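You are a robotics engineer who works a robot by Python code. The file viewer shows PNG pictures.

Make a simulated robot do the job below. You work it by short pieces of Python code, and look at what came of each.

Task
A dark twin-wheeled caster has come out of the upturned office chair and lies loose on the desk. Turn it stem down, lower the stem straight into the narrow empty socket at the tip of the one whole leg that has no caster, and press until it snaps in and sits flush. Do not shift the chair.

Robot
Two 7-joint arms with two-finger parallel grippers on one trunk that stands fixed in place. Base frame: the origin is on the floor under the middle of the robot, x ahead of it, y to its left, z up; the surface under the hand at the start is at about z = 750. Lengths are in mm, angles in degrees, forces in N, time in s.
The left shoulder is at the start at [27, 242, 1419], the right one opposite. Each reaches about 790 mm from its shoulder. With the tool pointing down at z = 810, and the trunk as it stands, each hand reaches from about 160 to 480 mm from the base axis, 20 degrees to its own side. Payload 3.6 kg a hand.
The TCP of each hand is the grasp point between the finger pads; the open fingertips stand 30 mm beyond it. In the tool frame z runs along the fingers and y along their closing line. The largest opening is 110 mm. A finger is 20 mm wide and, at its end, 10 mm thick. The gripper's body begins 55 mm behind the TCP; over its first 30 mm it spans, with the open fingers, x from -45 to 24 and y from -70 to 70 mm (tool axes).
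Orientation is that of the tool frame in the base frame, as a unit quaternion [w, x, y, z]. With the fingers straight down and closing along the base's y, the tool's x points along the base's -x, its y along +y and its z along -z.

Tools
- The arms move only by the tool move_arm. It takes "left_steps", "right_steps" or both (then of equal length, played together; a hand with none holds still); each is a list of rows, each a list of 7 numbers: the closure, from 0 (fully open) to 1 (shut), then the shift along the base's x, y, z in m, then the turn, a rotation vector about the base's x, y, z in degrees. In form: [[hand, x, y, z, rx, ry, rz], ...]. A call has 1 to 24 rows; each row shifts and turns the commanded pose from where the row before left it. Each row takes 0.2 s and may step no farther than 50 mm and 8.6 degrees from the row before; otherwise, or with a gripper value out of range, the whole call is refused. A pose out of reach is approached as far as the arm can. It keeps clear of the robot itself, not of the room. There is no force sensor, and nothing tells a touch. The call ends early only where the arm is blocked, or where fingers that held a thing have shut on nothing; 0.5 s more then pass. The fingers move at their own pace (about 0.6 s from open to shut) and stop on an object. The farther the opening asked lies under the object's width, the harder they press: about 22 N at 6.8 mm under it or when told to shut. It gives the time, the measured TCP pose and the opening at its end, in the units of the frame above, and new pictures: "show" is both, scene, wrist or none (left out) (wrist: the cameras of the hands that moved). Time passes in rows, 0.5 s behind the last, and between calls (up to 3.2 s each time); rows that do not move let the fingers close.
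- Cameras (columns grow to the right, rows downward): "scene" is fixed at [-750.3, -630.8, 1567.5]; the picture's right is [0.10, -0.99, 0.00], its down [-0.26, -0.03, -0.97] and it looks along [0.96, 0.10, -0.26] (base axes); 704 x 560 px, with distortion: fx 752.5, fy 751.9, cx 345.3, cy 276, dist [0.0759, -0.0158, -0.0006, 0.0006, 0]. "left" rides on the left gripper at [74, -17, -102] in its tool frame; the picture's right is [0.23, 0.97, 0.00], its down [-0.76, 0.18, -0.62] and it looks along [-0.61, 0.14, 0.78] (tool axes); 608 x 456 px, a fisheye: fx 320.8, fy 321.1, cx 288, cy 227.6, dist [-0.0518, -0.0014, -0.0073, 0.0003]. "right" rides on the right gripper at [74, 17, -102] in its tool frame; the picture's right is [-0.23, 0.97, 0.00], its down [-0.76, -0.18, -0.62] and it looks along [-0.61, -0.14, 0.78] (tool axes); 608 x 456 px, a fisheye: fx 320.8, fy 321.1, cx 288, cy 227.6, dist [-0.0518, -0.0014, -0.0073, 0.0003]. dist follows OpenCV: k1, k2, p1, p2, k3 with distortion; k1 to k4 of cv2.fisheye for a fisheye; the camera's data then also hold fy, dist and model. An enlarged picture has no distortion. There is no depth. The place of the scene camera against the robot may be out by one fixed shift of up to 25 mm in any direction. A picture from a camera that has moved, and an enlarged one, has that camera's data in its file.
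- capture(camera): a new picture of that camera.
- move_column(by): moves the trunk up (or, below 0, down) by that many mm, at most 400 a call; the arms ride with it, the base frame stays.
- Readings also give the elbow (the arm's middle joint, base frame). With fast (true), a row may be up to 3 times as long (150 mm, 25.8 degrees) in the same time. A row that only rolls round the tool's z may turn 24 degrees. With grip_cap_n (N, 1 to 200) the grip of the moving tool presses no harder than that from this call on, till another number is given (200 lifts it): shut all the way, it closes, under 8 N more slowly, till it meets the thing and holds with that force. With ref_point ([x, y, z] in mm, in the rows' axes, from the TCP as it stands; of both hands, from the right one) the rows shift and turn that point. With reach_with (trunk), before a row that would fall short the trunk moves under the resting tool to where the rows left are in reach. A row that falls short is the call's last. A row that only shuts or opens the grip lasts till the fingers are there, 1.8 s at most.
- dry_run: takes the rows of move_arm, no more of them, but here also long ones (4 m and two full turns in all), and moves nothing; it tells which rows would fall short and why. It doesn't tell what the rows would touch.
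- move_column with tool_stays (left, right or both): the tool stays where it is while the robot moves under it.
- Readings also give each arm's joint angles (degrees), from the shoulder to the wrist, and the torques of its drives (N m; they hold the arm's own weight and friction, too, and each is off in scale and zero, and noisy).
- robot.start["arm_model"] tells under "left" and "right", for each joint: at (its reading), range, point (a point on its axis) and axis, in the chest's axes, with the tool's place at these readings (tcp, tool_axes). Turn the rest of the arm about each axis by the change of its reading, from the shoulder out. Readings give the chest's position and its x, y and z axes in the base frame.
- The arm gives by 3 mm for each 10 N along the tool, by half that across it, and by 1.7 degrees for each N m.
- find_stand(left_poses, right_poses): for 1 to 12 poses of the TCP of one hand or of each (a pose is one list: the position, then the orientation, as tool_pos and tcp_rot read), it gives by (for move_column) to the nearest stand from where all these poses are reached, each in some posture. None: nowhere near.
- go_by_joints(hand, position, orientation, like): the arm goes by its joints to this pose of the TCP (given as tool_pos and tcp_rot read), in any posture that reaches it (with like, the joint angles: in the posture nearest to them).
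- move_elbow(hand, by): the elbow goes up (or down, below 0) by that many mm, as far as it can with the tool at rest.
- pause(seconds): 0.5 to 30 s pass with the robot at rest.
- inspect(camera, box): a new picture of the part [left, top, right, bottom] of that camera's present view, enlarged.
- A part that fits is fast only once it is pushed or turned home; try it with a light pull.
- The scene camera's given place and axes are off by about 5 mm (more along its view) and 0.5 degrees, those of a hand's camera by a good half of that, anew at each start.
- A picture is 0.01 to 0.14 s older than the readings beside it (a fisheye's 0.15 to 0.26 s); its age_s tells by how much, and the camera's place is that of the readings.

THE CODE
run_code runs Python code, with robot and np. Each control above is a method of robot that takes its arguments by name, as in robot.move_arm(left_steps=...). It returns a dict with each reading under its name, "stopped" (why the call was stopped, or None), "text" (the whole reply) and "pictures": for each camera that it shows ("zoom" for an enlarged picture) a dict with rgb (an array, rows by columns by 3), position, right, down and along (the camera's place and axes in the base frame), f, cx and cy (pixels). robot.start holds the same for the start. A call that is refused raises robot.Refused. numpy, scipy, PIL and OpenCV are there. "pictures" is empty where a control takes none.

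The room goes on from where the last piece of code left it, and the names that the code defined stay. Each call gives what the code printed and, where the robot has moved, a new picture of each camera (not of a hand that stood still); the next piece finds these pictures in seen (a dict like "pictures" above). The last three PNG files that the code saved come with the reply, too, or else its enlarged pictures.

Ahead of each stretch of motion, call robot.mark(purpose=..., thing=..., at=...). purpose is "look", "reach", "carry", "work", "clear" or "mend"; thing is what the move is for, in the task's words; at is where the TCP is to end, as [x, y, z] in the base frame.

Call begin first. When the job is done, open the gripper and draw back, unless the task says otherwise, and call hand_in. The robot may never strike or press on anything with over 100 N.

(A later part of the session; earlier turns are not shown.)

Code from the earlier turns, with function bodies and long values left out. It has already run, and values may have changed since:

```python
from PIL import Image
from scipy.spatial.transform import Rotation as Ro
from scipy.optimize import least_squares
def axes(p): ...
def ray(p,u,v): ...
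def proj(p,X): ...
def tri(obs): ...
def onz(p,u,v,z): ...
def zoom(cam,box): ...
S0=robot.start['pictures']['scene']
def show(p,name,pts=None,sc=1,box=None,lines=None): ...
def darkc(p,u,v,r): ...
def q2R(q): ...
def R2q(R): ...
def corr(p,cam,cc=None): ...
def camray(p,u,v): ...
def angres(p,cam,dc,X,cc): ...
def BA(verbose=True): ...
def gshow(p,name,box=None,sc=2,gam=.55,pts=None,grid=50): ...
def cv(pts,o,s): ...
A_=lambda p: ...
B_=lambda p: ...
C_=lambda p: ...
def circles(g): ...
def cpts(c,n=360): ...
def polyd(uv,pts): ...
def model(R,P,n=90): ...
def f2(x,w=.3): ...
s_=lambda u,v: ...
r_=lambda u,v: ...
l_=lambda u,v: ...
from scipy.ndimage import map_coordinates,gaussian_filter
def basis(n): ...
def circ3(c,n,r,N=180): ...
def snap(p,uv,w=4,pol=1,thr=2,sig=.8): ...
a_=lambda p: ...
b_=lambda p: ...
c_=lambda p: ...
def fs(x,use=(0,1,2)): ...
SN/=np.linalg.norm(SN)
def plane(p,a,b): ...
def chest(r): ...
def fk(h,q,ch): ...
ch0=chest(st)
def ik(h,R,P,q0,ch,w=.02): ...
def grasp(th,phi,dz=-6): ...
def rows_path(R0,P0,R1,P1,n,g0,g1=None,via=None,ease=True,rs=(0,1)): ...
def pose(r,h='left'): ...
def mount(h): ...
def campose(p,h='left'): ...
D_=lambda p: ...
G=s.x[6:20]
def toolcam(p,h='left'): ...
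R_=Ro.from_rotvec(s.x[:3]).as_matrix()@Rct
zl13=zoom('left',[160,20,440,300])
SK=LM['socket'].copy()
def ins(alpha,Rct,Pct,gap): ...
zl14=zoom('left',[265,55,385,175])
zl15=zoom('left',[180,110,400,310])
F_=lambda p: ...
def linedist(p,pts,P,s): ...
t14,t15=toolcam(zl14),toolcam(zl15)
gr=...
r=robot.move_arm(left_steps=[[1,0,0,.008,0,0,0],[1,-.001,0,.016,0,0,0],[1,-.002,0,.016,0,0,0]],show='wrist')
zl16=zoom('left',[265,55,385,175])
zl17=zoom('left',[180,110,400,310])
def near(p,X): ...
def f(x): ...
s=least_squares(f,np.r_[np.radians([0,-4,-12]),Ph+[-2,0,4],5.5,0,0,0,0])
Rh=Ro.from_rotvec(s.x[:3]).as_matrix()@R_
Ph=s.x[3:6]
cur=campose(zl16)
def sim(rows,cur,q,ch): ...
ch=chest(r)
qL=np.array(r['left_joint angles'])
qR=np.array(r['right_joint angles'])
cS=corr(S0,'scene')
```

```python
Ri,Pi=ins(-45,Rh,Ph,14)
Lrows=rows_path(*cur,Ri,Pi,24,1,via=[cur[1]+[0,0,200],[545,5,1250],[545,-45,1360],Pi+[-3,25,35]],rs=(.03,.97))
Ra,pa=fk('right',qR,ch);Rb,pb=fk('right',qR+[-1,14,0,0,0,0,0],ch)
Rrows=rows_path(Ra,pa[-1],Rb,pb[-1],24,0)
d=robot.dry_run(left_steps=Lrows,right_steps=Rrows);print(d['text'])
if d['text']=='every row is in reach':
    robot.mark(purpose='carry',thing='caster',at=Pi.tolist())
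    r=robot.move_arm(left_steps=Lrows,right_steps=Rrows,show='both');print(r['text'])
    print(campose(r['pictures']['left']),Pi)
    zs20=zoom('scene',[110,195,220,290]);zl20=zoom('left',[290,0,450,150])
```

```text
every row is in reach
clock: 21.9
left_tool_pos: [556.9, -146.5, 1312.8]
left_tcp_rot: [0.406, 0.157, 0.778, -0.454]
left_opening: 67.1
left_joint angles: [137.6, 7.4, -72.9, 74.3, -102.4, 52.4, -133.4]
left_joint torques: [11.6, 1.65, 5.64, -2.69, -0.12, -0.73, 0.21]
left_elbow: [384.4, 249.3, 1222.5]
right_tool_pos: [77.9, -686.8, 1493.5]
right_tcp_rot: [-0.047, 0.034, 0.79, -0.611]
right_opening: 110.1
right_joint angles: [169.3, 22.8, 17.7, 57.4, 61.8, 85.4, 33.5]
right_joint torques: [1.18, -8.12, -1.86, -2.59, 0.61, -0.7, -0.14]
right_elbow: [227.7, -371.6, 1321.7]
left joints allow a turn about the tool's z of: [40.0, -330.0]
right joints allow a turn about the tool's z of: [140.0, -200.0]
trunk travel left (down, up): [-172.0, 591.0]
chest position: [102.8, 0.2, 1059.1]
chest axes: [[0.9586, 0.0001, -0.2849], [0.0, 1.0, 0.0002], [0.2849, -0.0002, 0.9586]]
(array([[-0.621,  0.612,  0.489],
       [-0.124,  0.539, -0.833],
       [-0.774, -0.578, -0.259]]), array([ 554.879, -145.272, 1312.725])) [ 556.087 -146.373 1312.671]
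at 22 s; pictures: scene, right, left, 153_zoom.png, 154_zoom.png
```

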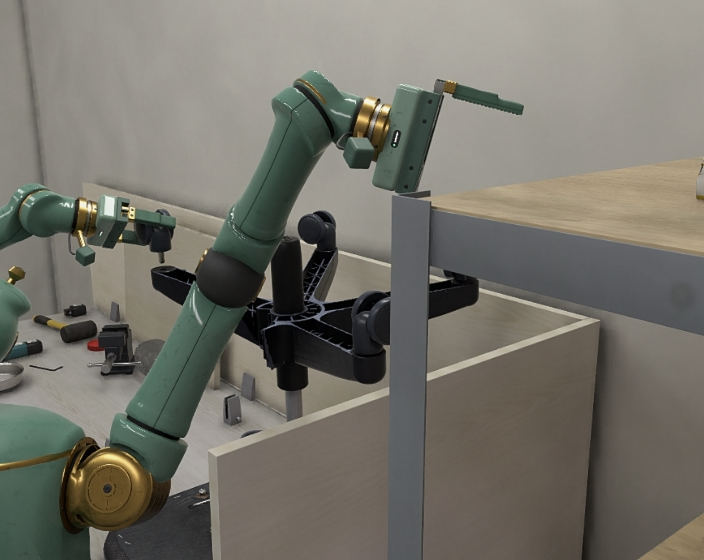

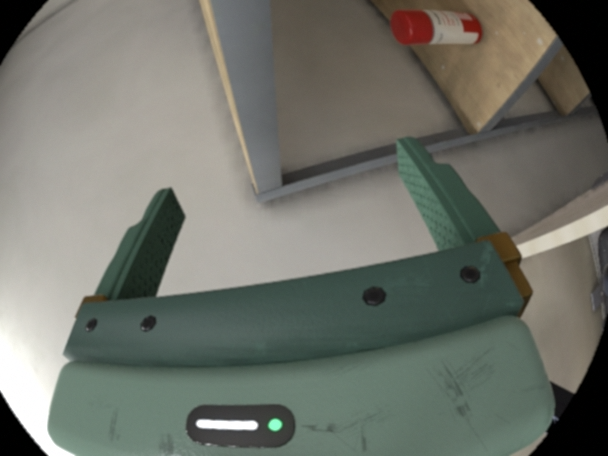

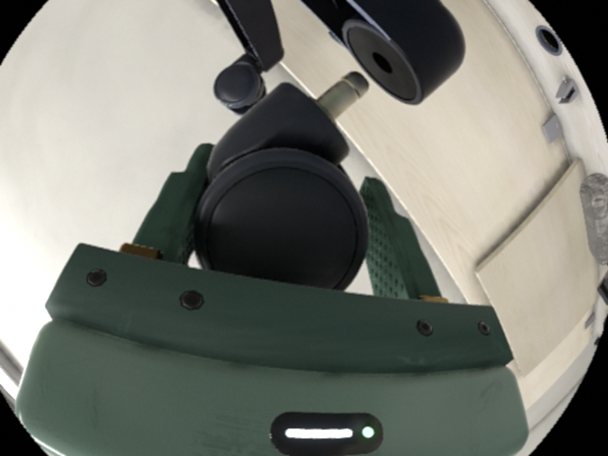

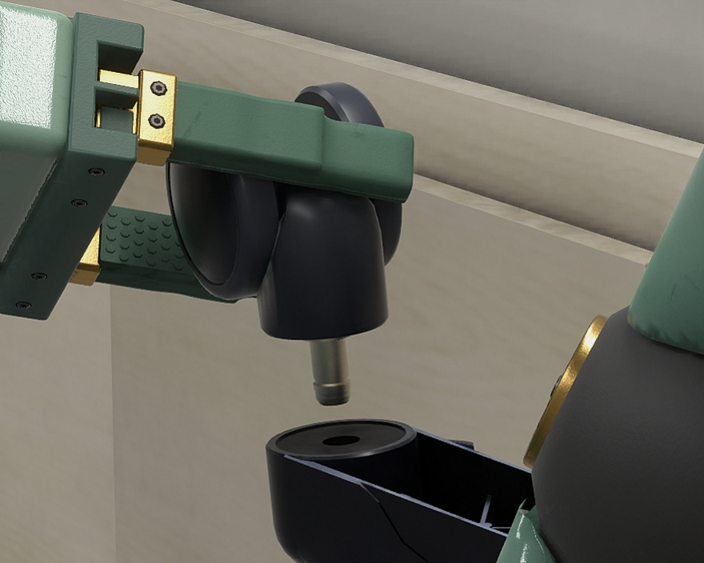

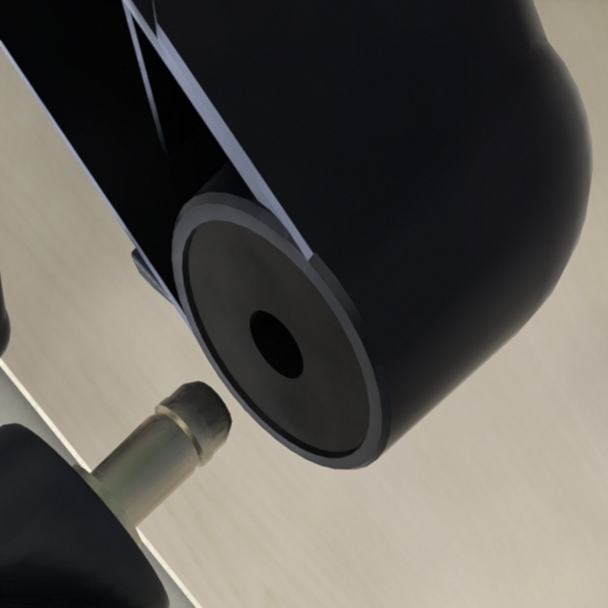

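```python
BS=[115,205,215,285];BL=[255,20,415,180]
zs21=zoom('scene',BS);zl21=zoom('left',BL)
gshow(zs21,'a.png',[230,180,470,480],sc=4,grid=20);gshow(zl21,'b.png',sc=1.8)
```

```text
at 22 s; pictures: a.png, b.png
```

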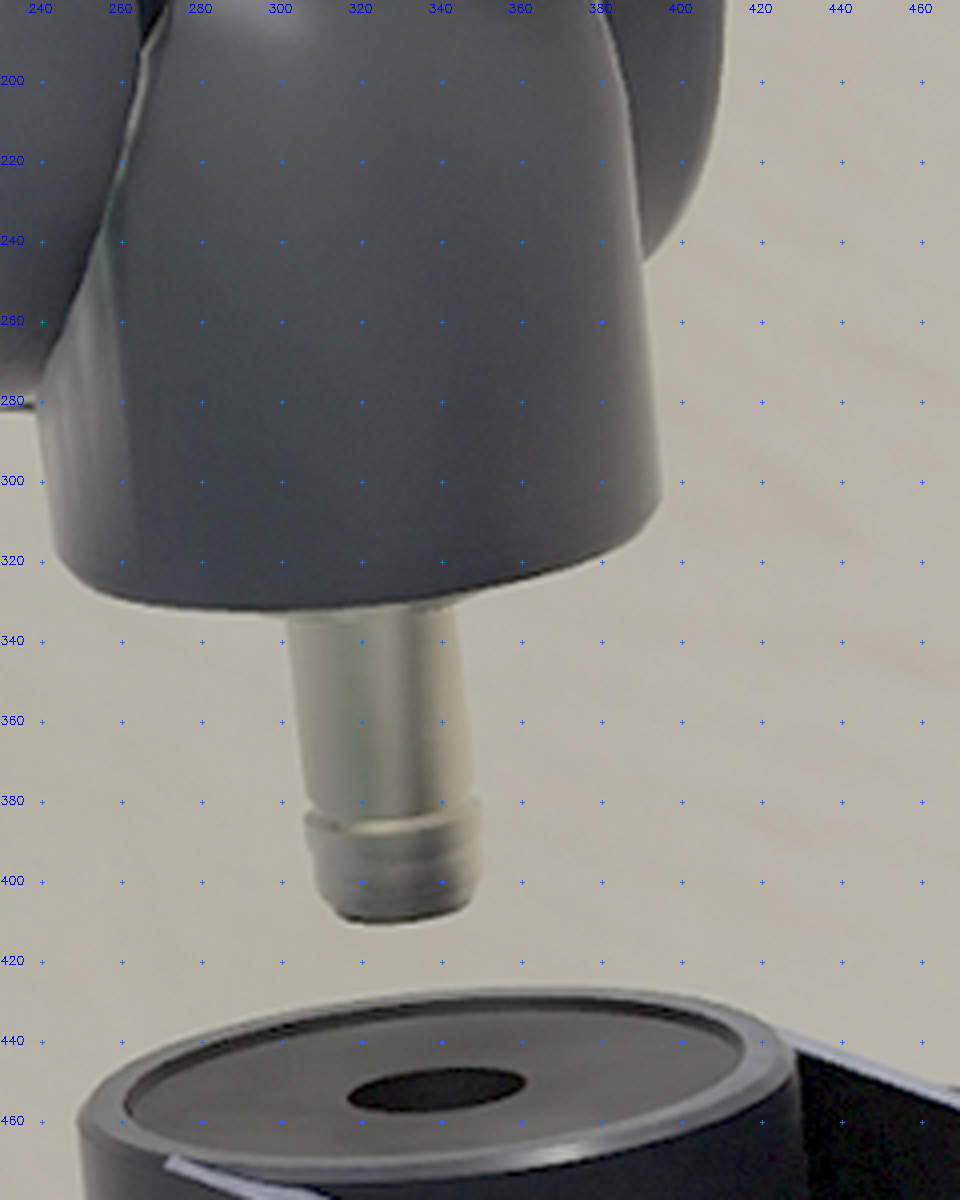

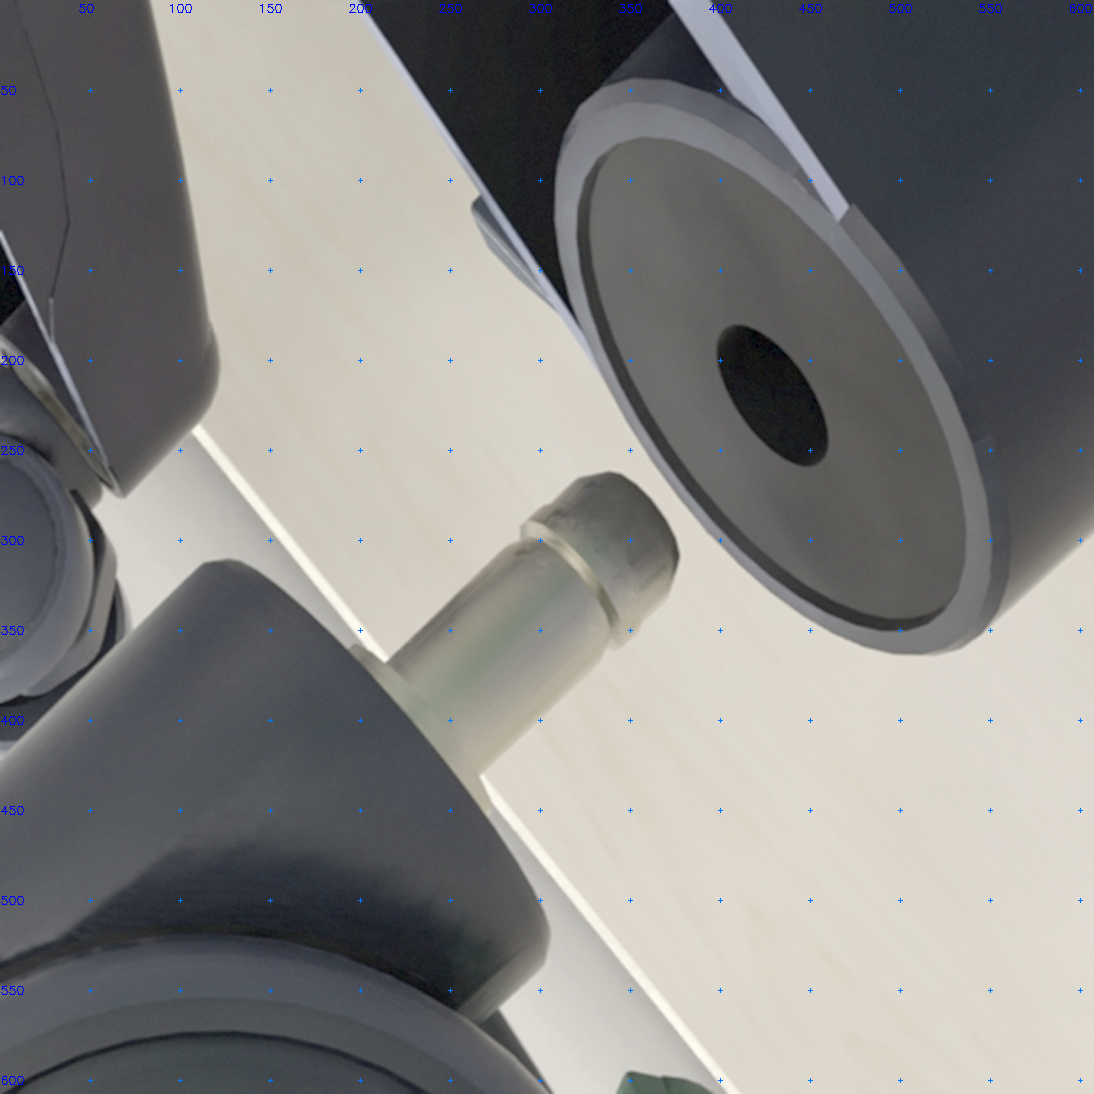

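```python
def gam(p): q=dict(p);q['rgb']=255*(p['rgb']/255.)**.55;return q
def fitsock(p,init=None,w=4,depth=True,freeN=False,mask=None):
    p=gam(p);x=np.r_[SK if init is None else init,SN[:2]/SN[2]];d=SK-p['position'];d/=np.linalg.norm(d)
    for it,ww in enumerate((w,2.5,2)):
        n=np.array([x[3],x[4],1]);n/=np.linalg.norm(n)
        eh=snap(p,proj(p,circ3(x[:3],n,5.665,60)),ww,thr=4);er=snap(p,proj(p,circ3(x[:3]+n*.99,n,19.67,120)),ww,thr=2)
        if mask is not None: eh=eh[:0];er=er[mask(er)]
        def f(x):
            n=np.array([x[3],x[4],1]);n/=np.linalg.norm(n)
            return np.r_[polyd(proj(p,circ3(x[:3],n,5.665)),eh),polyd(proj(p,circ3(x[:3]+n*.99,n,19.67)),er),(x[3:]-SN[:2]/SN[2])*(0 if freeN else 1e4),(0 if depth else 10)*((x[:3]-SK)@d)]
        s=least_squares(f,x,loss='soft_l1',f_scale=.3);x=s.x
    return x,np.std(s.fun),len(eh),len(er)
pS,pL=corr(zs21,'scene'),corr(zl21,'left')
def along(p,u,v): o,d=ray(p,u,v);return o+d*((SK-o)@d)
iS=along(pS,*cv((437,1090),(230,180),4));iL=along(pL,*F_((773,395)))
xS=fitsock(pS,iS,2.5,depth=False);xL=fitsock(pL,iL);print(xS,xL,fitsock(pL,iL,freeN=True),fitsock(pS,iS,2.5,depth=False,freeN=True),SK,SN)
pS['position']=pS['position']+SK-xS[0][:3];pL['position']=pL['position']+SK-xL[0][:3]
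def edge(p,a,b,n=12,w=3):
    a,b=np.array(a,float),np.array(b,float);t=(b-a)/np.linalg.norm(b-a);nn=np.array([t[1],-t[0]]);im=gaussian_filter(p['rgb'].astype(float),(.8,.8,0));out=[]
    for u in np.linspace(0,1,n):
        s=np.arange(-w,w+.01,.1);q=a+(b-a)*u+np.outer(s,nn);g=0
        for c in range(3):
            v=np.mean([map_coordinates(im[...,c],[q[:,1]+k*t[1],q[:,0]+k*t[0]],order=3,prefilter=False) for k in(-2,0,2)],0);g=g+np.gradient(v,s)**2
        k=g.argmax()
        if 0<k<len(s)-1: out.append(q[k])
    return np.array(out)
H_=lambda p:cv(p,(230,180),4)
eS=np.vstack([edge(pS,*H_([(289,635),(305,785)]),w=2),edge(pS,*H_([(457,620),(473,770)]),w=2)])
eL=np.vstack([edge(pL,*F_([(405,646),(500,556)])),edge(pL,*F_([(495,762),(595,667)]))])
bS=H_([(100,597),(180,609),(270,611),(380,604),(480,591),(570,566),(630,540)]);bL=F_([(270,582),(330,635),(400,705),(460,780),(510,852),(540,905)])
tS=H_([(345,920),(390,924),(440,917)]);tL=F_([(632,481),(655,505),(672,535)])
def f(x):
    s=np.array([x[3],x[4],1]);s/=np.linalg.norm(s);P=x[:3]
    return np.r_[linedist(pS,eS,P,s)-x[5],2*(linedist(pL,eL,P,s)-x[6]),polyd(proj(pS,near(pS,circ3(P+s*x[7],s,x[8]))),bS)/3.8,polyd(proj(pL,near(pL,circ3(P+s*x[7],s,x[8]))),bL)/8,polyd(proj(pS,near(pS,circ3(P,s,4.5))),tS)/3.8,polyd(proj(pL,near(pL,circ3(P,s,4.5))),tL)/8]
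s=least_squares(f,np.r_[SK+SN*14+[0,1,0],SN[:2],5.4,5.4,24,18]);print(s.x,s.fun.round(2))
tipW=s.x[:3];sW=np.array([s.x[3],s.x[4],1]);sW/=np.linalg.norm(sW);e=tipW-SK;print('gap',e@SN,'lateral',e-SN*(e@SN),'tilt',np.degrees(np.cross(sW,SN)))
Rt,Pt=campose(zl21);print('model',Rt@(Ph+Rh[:,0]*24)+Pt+SK-xL[0][:3],-Rt@Rh[:,0])
ax=np.array([tipW+sW*k for k in np.arange(-15,50,1.)]);ax2=np.array([SK+SN*k for k in np.arange(0,60,3.)])
gshow(zs21,'a.png',[230,180,470,480],sc=4,grid=0,pts=np.vstack([eS,proj(pS,ax),proj(pS,ax2)]));gshow(zl21,'b.png',sc=1.8,grid=0,pts=np.vstack([eL,proj(pL,ax),proj(pL,ax2),proj(pL,circ3(SK+SN,SN,19.67,60))]))
```

```text
(array([ 544.585, -164.67 , 1240.911,   -0.018,    0.029]), np.float64(0.1906600044162341), 59, 116) (array([ 544.656, -164.901, 1242.61 ,   -0.018,    0.029]), np.float64(0.41221746209643095), 59, 119) (array([ 544.432, -164.696, 1242.725,   -0.018,    0.024]), np.float64(0.14737111907766326), 59, 119) (array([ 544.585, -164.674, 1240.912,   -0.013,    0.028]), np.float64(0.1717153418920353), 59, 117) [ 544.683 -164.982 1240.881] [-0.018  0.029  0.999]
[ 543.551 -163.922 1253.518   -0.031    0.033    5.228    5.335   24.607
   18.953] [ 0.01  0.02 -0.   -0.02 -0.01 -0.01 -0.    0.01  0.01  0.02  0.03 -0.02
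 -0.01 -0.04  0.01  0.   -0.   -0.01 -0.01  0.03  0.   -0.02  0.02 -0.01
 -0.01  0.   -0.01 -0.03 -0.04 -0.01  0.01  0.02 -0.02  0.02  0.03  0.04
  0.02  0.01  0.03  0.02  0.03 -0.    0.01 -0.03 -0.01 -0.02 -0.   -0.04
  0.1   0.05  0.04  0.06  0.19  0.02 -0.06 -0.23 -0.15  0.11  0.04 -0.03
 -0.1  -0.    0.1   0.12 -0.03 -0.04 -0.14]
gap 12.68122499160361 lateral [-0.9    0.686 -0.037] tilt [ 0.224  0.716 -0.017]
model [ 543.247 -163.51  1253.558] [-0.019  0.029  0.999]
at 22 s; pictures: a.png, b.png
```

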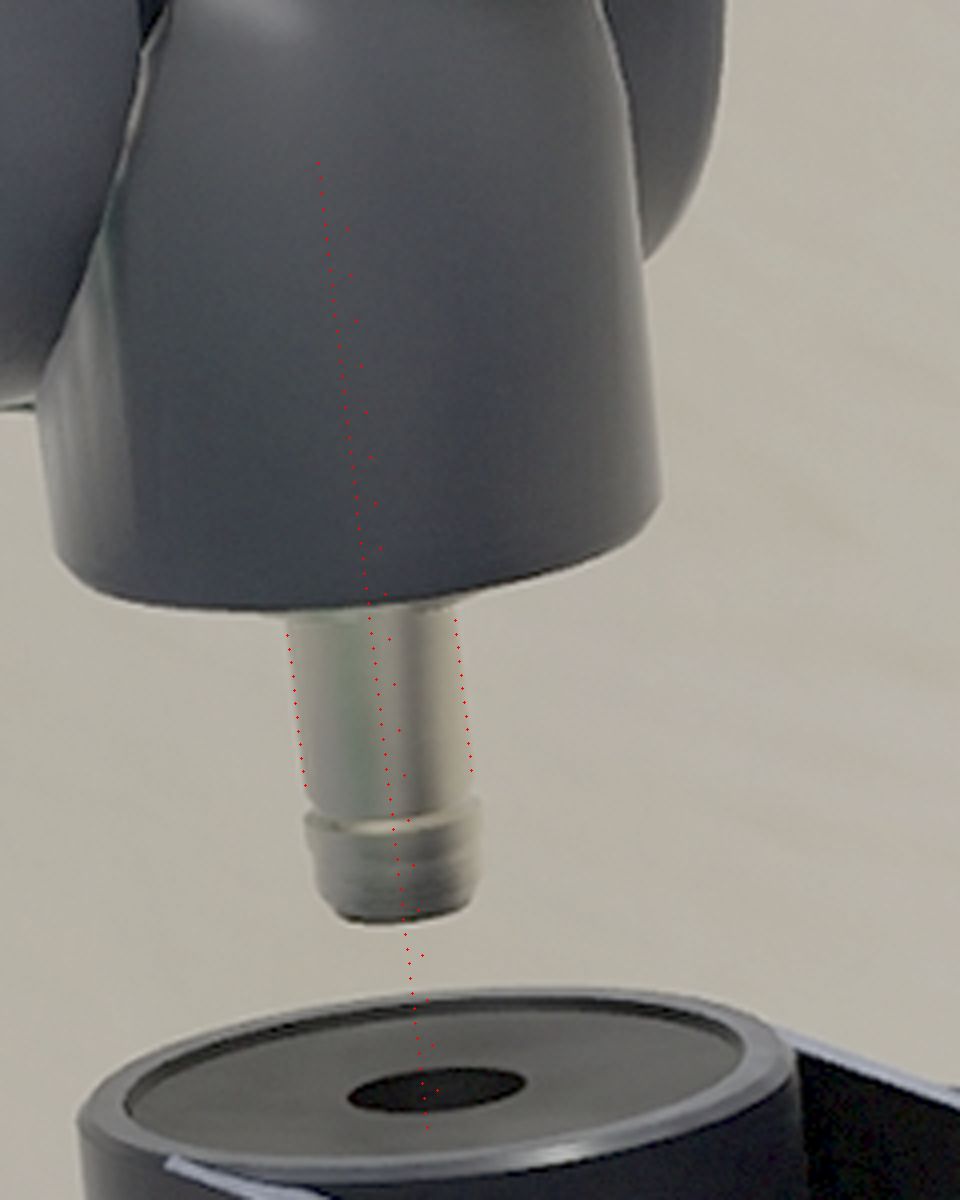

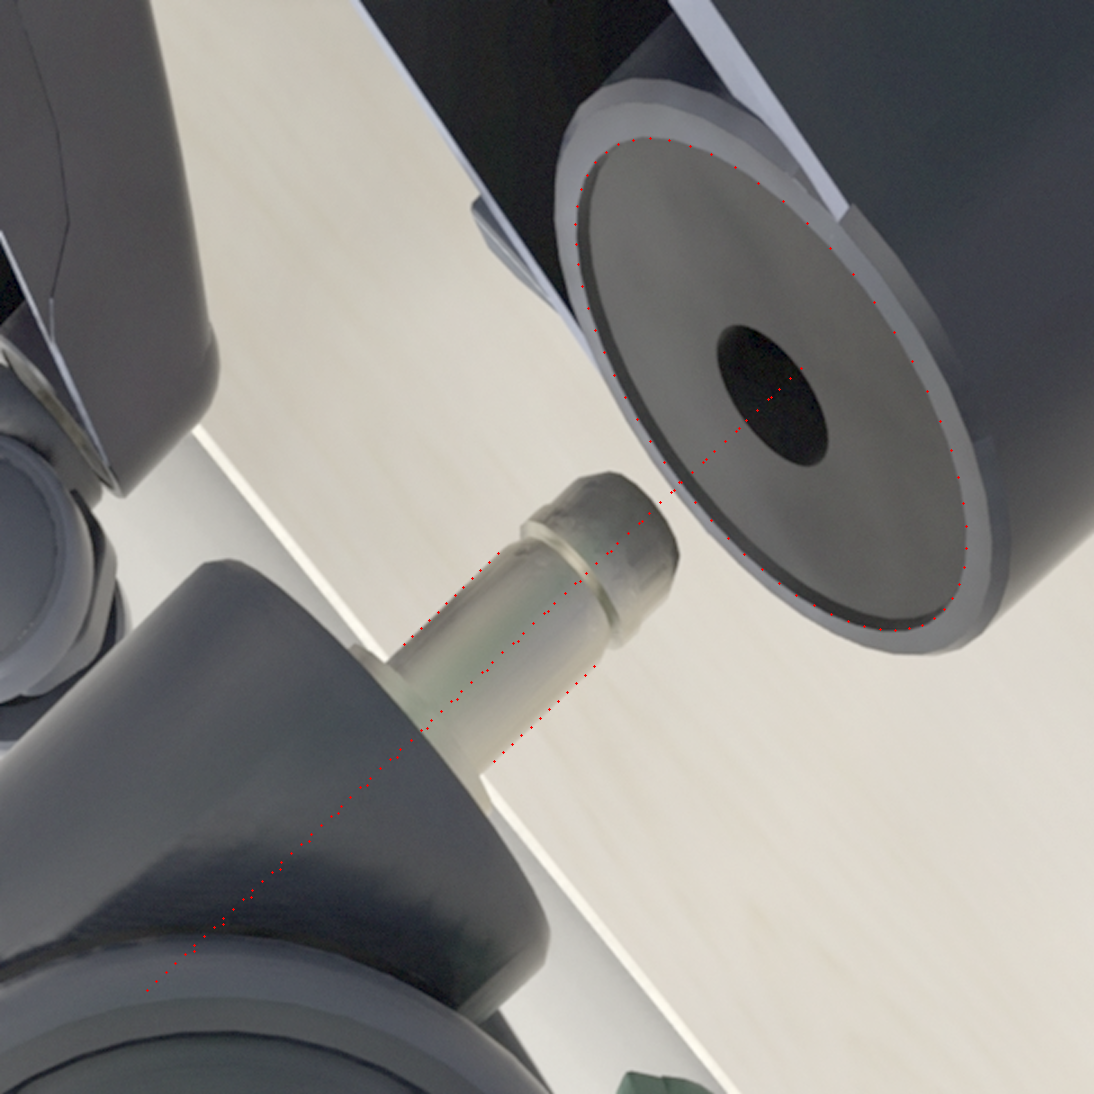

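```python
ref=tipW-(SK-xL[0][:3])-Pt;tipT=Rt.T@ref;sT=Rt.T@sW;lat=e-SN*(e@SN);rot=np.degrees(np.cross(sW,SN))*.9;rot[2]=0
def row(d,rv=(0,0,0),g=1): return [g]+list(map(float,np.array(d)/1000))+list(map(float,rv))
rows=[row(-lat*a-SN*b,rot*a) for a,b in ((.5,3.2),(.5,4),(0,2.5),(0,1.5))]
robot.mark(purpose='carry',thing='caster stem to the empty socket',at=(Pt-lat-SN*11.2).tolist())
r=robot.move_arm(left_steps=rows,ref_point=ref.tolist());print(r['left_tool_pos'],r['left_joint torques'],r['left_opening'])
zs22=zoom('scene',BS);zl22=zoom('left',BL);Rt2,Pt2=campose(zl22);offL=SK-xL[0][:3];offS=SK-xS[0][:3]
def status(zl):
    R,P=campose(zl);t=R@tipT+P+offL;e=t-SK;print('kin gap',round(e@SN,2),'lat',e-SN*(e@SN),'tilt',np.degrees(np.cross(R@sT,SN)));return t,R@sT
t2,s2=status(zl22)
def reg(zs,zl):
    a,b=corr(zs,'scene'),corr(zl,'left');a['position']=a['position']+offS;b['position']=b['position']+offL;return a,b
pS2,pL2=reg(zs22,zl22)
def sceneoff(p,t,s,k0=9,k1=18):
    d=t-p['position'];u=np.cross(d,s);u/=np.linalg.norm(u);out=[]
    for sg in(-1,1):
        pts=edge(p,*proj(p,[t+s*k0+u*5.23*sg,t+s*k1+u*5.23*sg]),w=3);v=[]
        for uv in pts:
            o,dd=ray(p,*uv);n=np.cross(dd,SN);v.append((o-SK)@n/np.linalg.norm(n))
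        out.append(np.median(v))
    return np.mean(out),out,u
print(sceneoff(pS2,t2,s2))
gshow(zs22,'a.png',[230,280,470,500],sc=4,grid=0,pts=proj(pS2,ax2));gshow(zl22,'b.png',sc=1.8,grid=0,pts=np.vstack([eL,proj(pL2,ax2),proj(pL2,circ3(SK+SN,SN,19.67,60)),proj(pL2,circ3(SK,SN,5.66,20))]))
```

```text
[558.1, -147.9, 1301.6] [11.54, 2.45, 6.36, -2.59, -0.11, -0.75, 0.19] 67.1
kin gap 2.74 lat [-0.593  0.365 -0.022] tilt [0.359 0.097 0.004]
(np.float64(-0.9293790177954038), [np.float64(-6.054822817554356), np.float64(4.196064781963549)], array([ 0.346, -0.937,  0.04 ]))
at 23 s; pictures: scene, left, a.png, b.png
```

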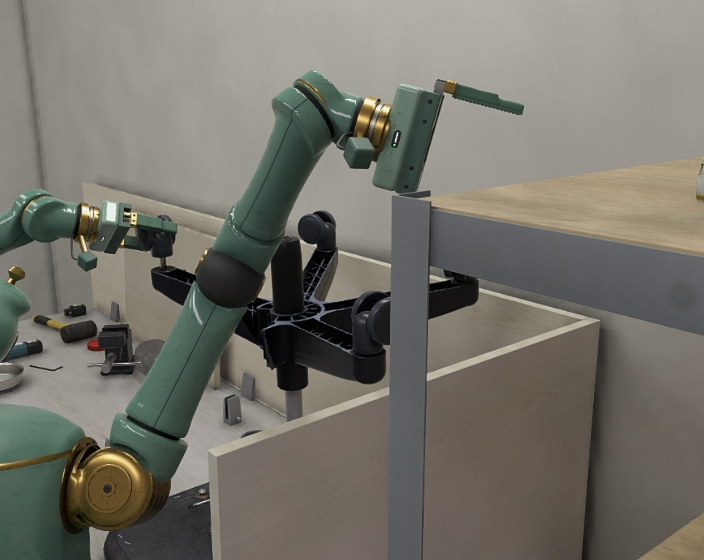

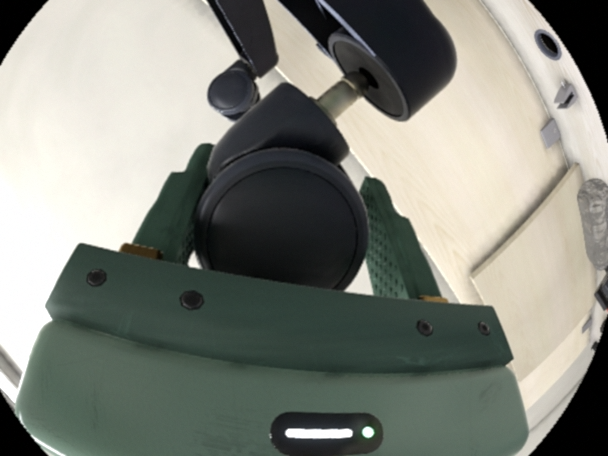

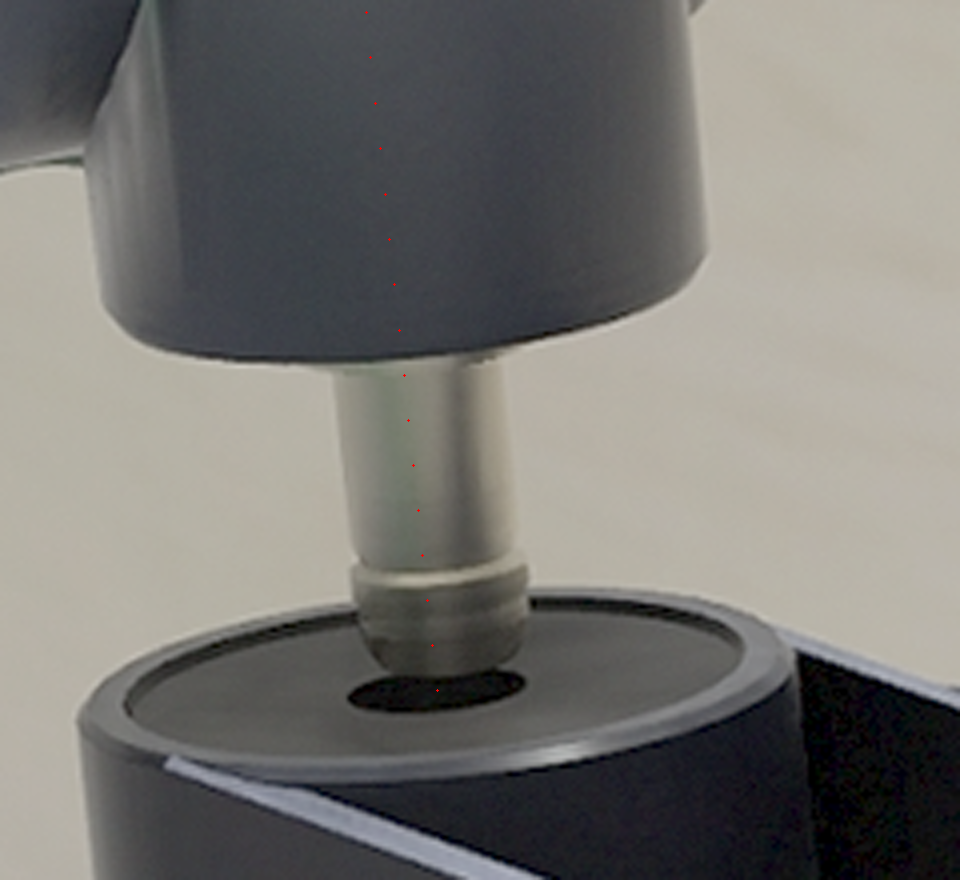

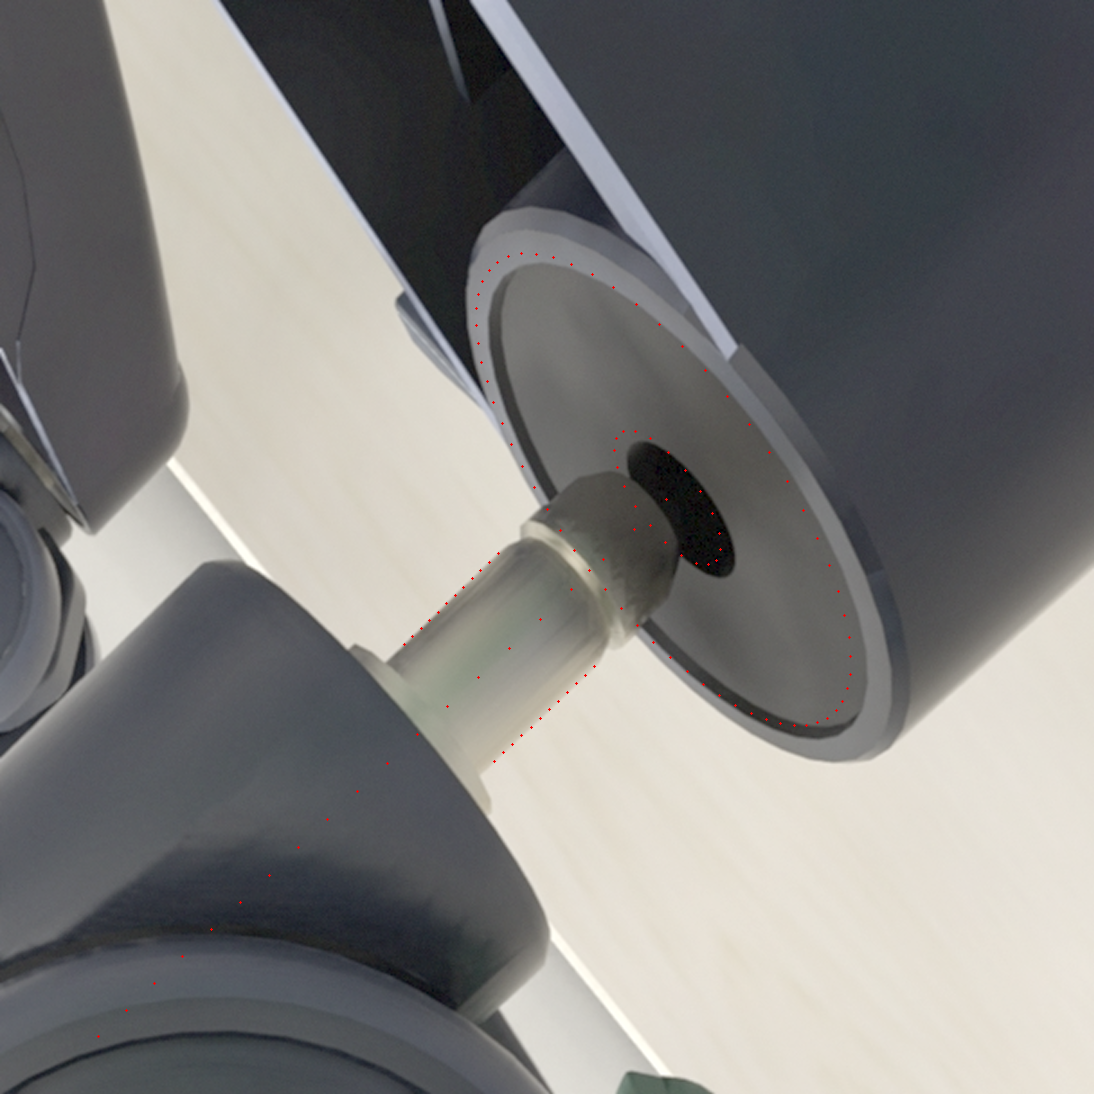

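```python
def measure(zl,init_uv=None,w=5):
    p=corr(zl,'left');R,P=campose(zl)
    x=fitsock(p,along(p,*init_uv) if init_uv is not None else SK-offL,w);e=R@tipT+P-x[0][:3]
    print('sock',x,'gap',round(e@SN,2),'lat',e-SN*(e@SN),'tilt',np.degrees(np.cross(R@sT,SN)));p['position']=p['position']+SK-x[0][:3];return p,e
pL2,e2=measure(zl22,F_((681,509)))
print(fitsock(pS2,None,2.5,depth=False),SK)
uS=np.array([.346,-.937,.04]);d=SK-pL2['position'];uL=np.cross(d,SN);uL/=np.linalg.norm(uL)
so=-sceneoff(pS2,SK+e2,s2)[0];print('scene off at mid stem',so,'left-camera says',e2@uS,'left lateral',e2@uL,uL)
lat2=np.linalg.solve(np.array([uS,uL,SN]),[so-.1,e2@uL,0]);print(lat2)
```

```text
sock (array([ 544.471, -163.04 , 1242.802,   -0.018,    0.029]), np.float64(0.41525126787802163), 48, 117) gap 2.49 lat [-0.412 -1.488  0.036] tilt [0.359 0.097 0.004]
(array([ 544.689, -164.981, 1240.884,   -0.018,    0.029]), np.float64(0.2836584567948852), 55, 108) [ 544.683 -164.982 1240.881]
scene off at mid stem -0.7460389100411504 left-camera says 1.2684468643991529 left lateral 1.3928351550271603 [-0.657 -0.753  0.01 ]
[-2.215  0.083 -0.043]
at 23 s; pictures: none, as the robot has not moved
```

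```python
so=sceneoff(pS2,SK+e2,s2);print(so)
lat2=np.linalg.solve(np.array([uS,uL,SN]),[so[0]+.05,e2@uL,0]);print(lat2)
rows=[row(-lat2*.7-SN*.3),row(-lat2*.3-SN*.7),row(-SN*1),row(-SN*1.5),row(-SN*2),row(-SN*2),row(-SN*2)]
robot.mark(purpose='carry',thing='caster stem into the empty socket',at=(Pt2-lat2-SN*9.5).tolist())
r=robot.move_arm(left_steps=rows);print(r['stopped'],r['left_tool_pos'],r['left_joint torques'],r['left_opening'])
zs23=zoom('scene',BS);zl23=zoom('left',BL);status(zl23);pS3,pL3=reg(zs23,zl23)
gshow(zs23,'a.png',[230,280,470,500],sc=4,grid=0,pts=proj(pS3,ax2));gshow(zl23,'b.png',sc=1.8,grid=0,pts=np.vstack([eL,bL]))
```

```text
(np.float64(0.7460389100411504), [np.float64(-4.444460740199442), np.float64(5.936538560281742)], array([ 0.345, -0.938,  0.04 ]))
[-0.805 -1.146  0.019]
None [559.3, -146.4, 1290.5] [11.6, 2.55, 5.98, -2.69, -0.1, -0.68, 0.24] 67.1
kin gap -8.94 lat [ 1.568  1.222 -0.007] tilt [0.448 0.1   0.005]
at 25 s; pictures: scene, left, a.png, b.png
```

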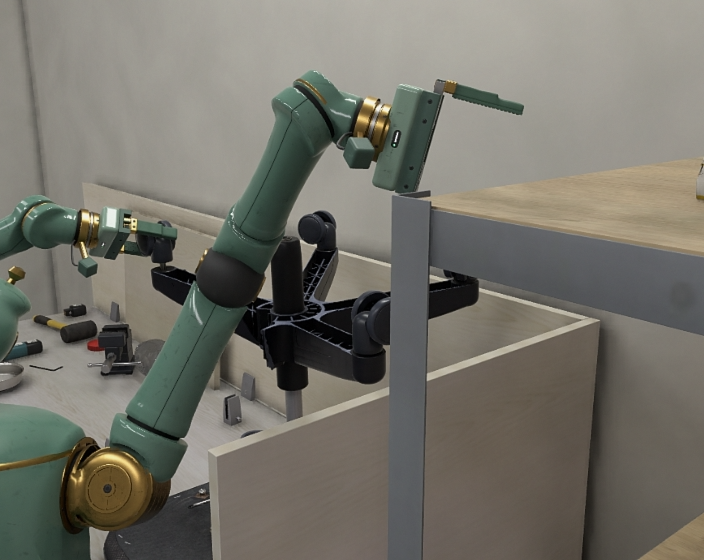

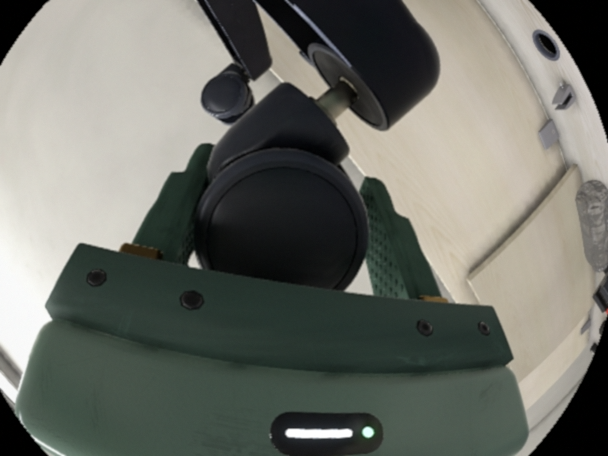

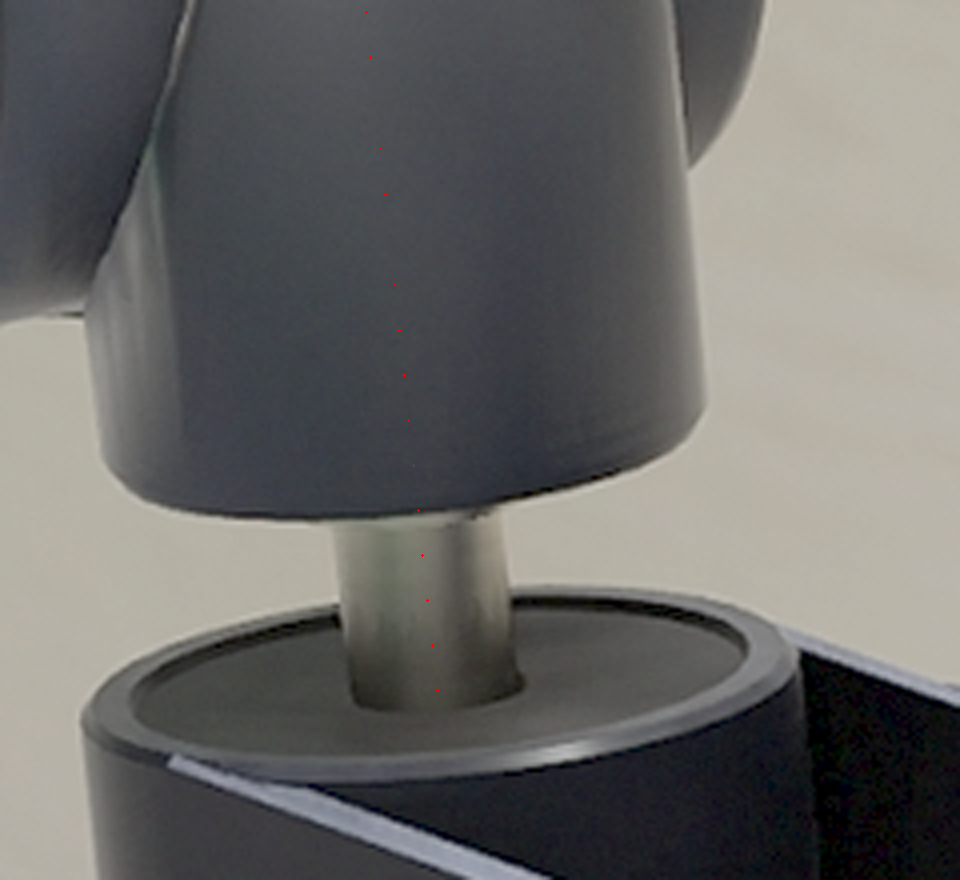

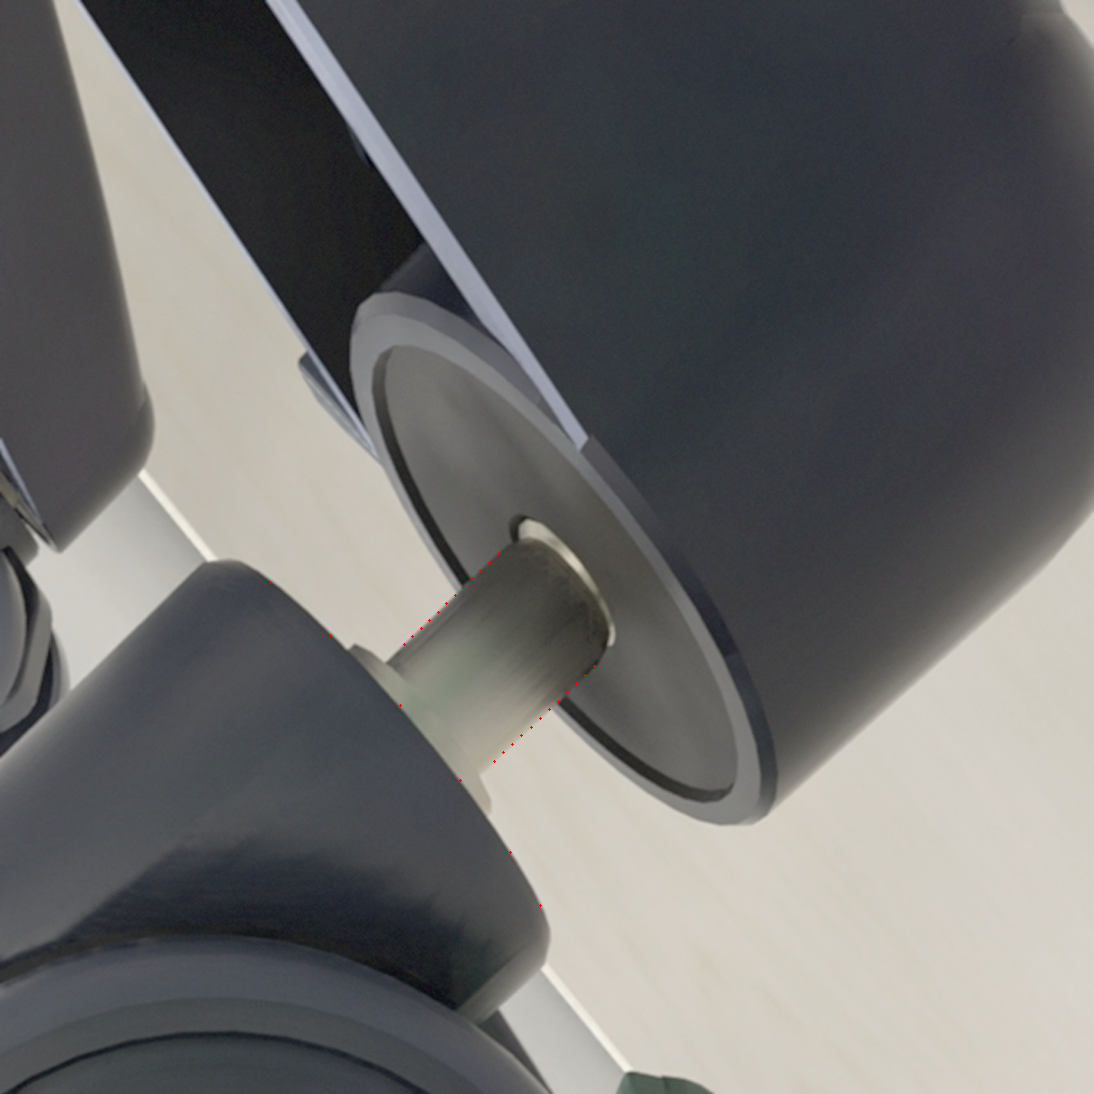

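```python
pL3,e3=measure(zl23,F_((565,582)))
rows=[row(-SN*k) for k in (1.5,2.5,2.5,2.5,2,1.5,1.5,1,.8)]+[row([0,0,0])]
robot.mark(purpose='work',thing='press the caster into the socket',at=(np.array(r['left_tool_pos'])-SN*15.8).tolist())
r=robot.move_arm(left_steps=rows);print(r['stopped'],r['left_tool_pos'],r['left_joint torques'],r['left_opening'])
zs24=zoom('scene',BS);zl24=zoom('left',BL);status(zl24);pS4,pL4=reg(zs24,zl24)
gshow(zs24,'a.png',[230,280,470,500],sc=4,grid=0,pts=proj(pS4,ax2));gshow(zl24,'b.png',sc=1.8,grid=0,pts=np.vstack([eL,bL]))
```

```text
sock (array([ 545.774, -164.378, 1240.336,   -0.018,    0.029]), np.float64(0.42052381994060073), 14, 110) gap -6.67 lat [ 0.492  0.631 -0.01 ] tilt [0.448 0.1   0.005]
None [558.6, -146.1, 1279.0] [8.2, 0.85, 3.6, -1.41, 0.14, 0.48, 0.16] 67.0
kin gap -20.27 lat [ 1.492  1.14  -0.006] tilt [0.381 0.09  0.004]
at 27 s; pictures: scene, left, a.png, b.png
```

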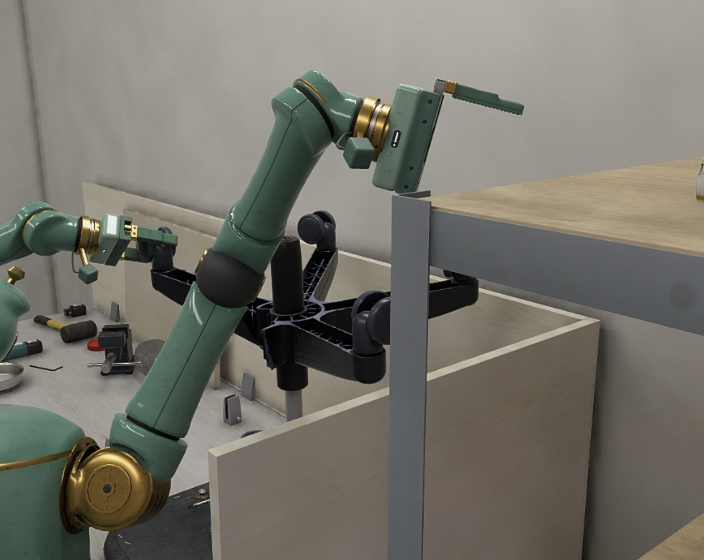

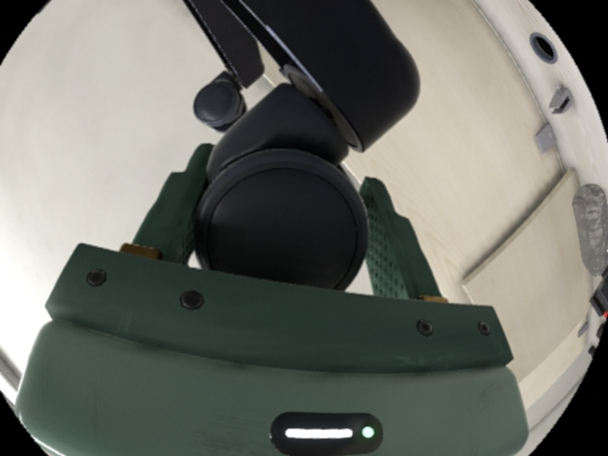

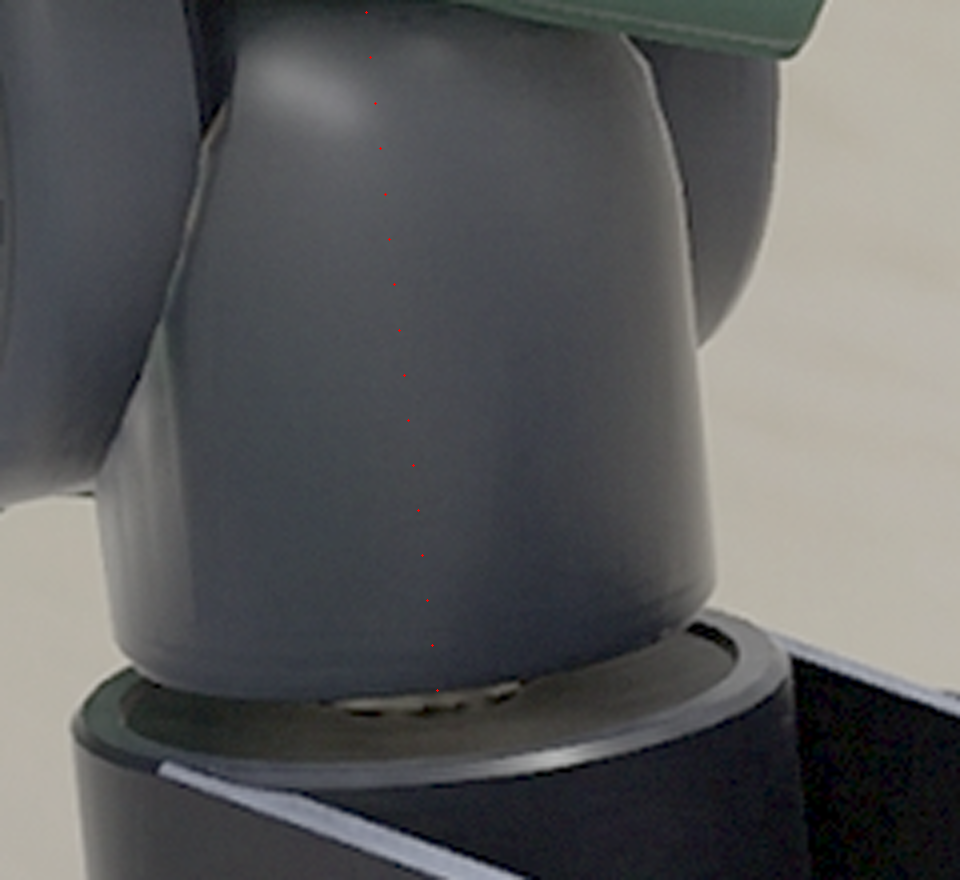

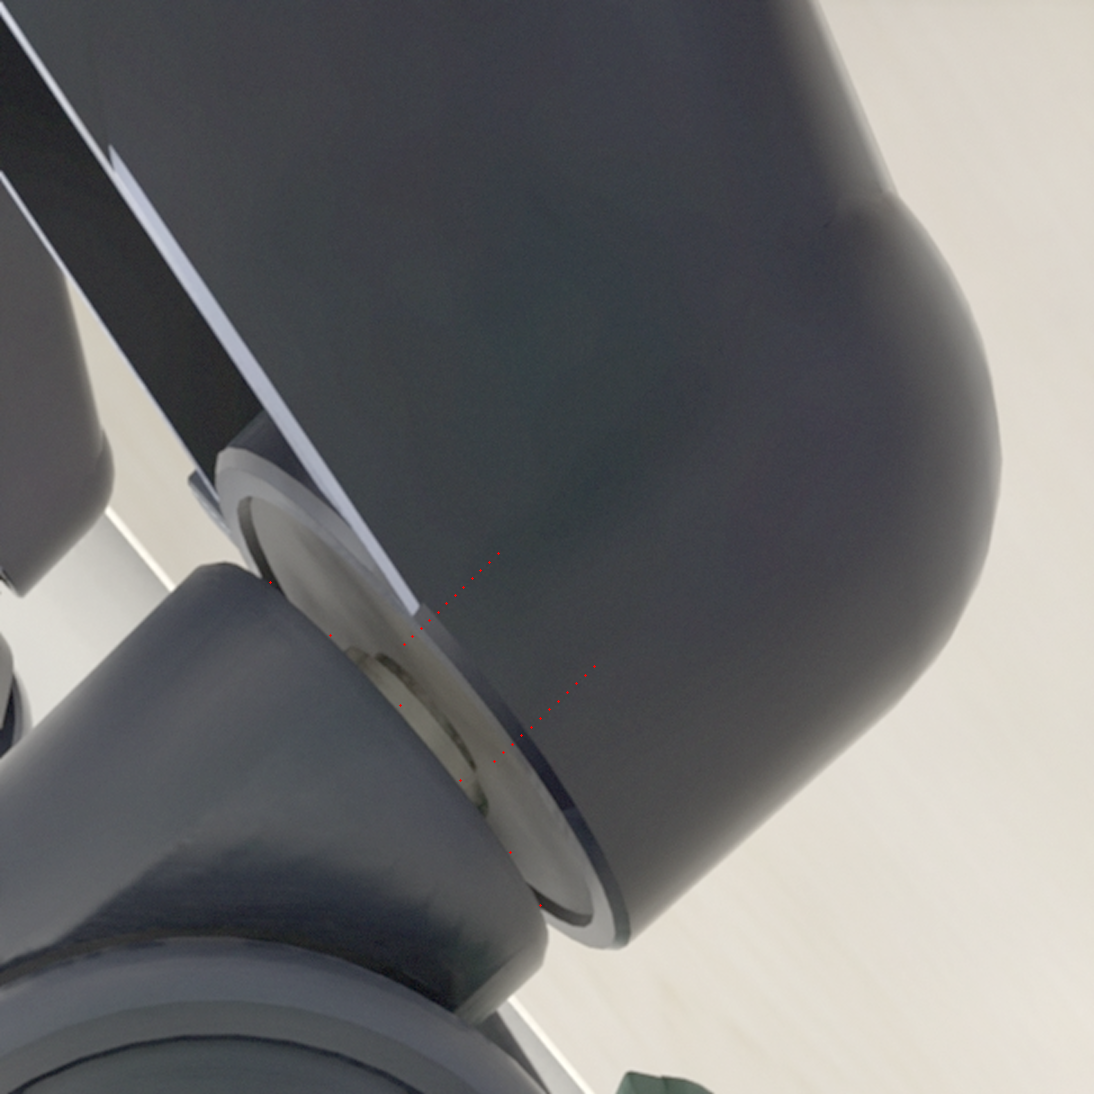

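```python
tau0=np.array([11.58,2.3,6.0,-2.66,-.11,-.72,.21])
def force(r):
    q=np.array(r['left_joint angles']);ch=chest(r);pt=lambda q:(lambda R,p:p[-1]+R@tipT)(*fk('left',q,ch))
    J=np.array([(pt(q+np.eye(7)[i]*.1)-pt(q))/np.radians(.1)/1000 for i in range(7)]);w=1/np.array([.5,.5,.4,.2,.06,.06,.05])
    return np.linalg.lstsq(J*w[:,None],(np.array(r['left_joint torques'])-tau0)*w,rcond=None)[0]
print(force(r))
BG=[270,55,380,165]
zl25=zoom('left',BG)
def rotshow(z,name,sc=1.9,ang=-133):
    im=(255*(z['rgb']/255.)**.5).astype(np.uint8);Image.fromarray(im).resize((int(608*sc),)*2,Image.BICUBIC).rotate(ang,Image.BICUBIC).crop((0,330,1155,830)).save(name)
rotshow(zl25,'a.png')
zs25=zoom('scene',[345,330,400,374]);gshow(zs25,'b.png',sc=1.5,grid=0)
zl26=zoom('left',[190,55,280,145]);rotshow(zl26,'c.png')
```

```text
[-0.261  0.675 -7.1  ]
at 27 s; pictures: a.png, b.png, c.png
```

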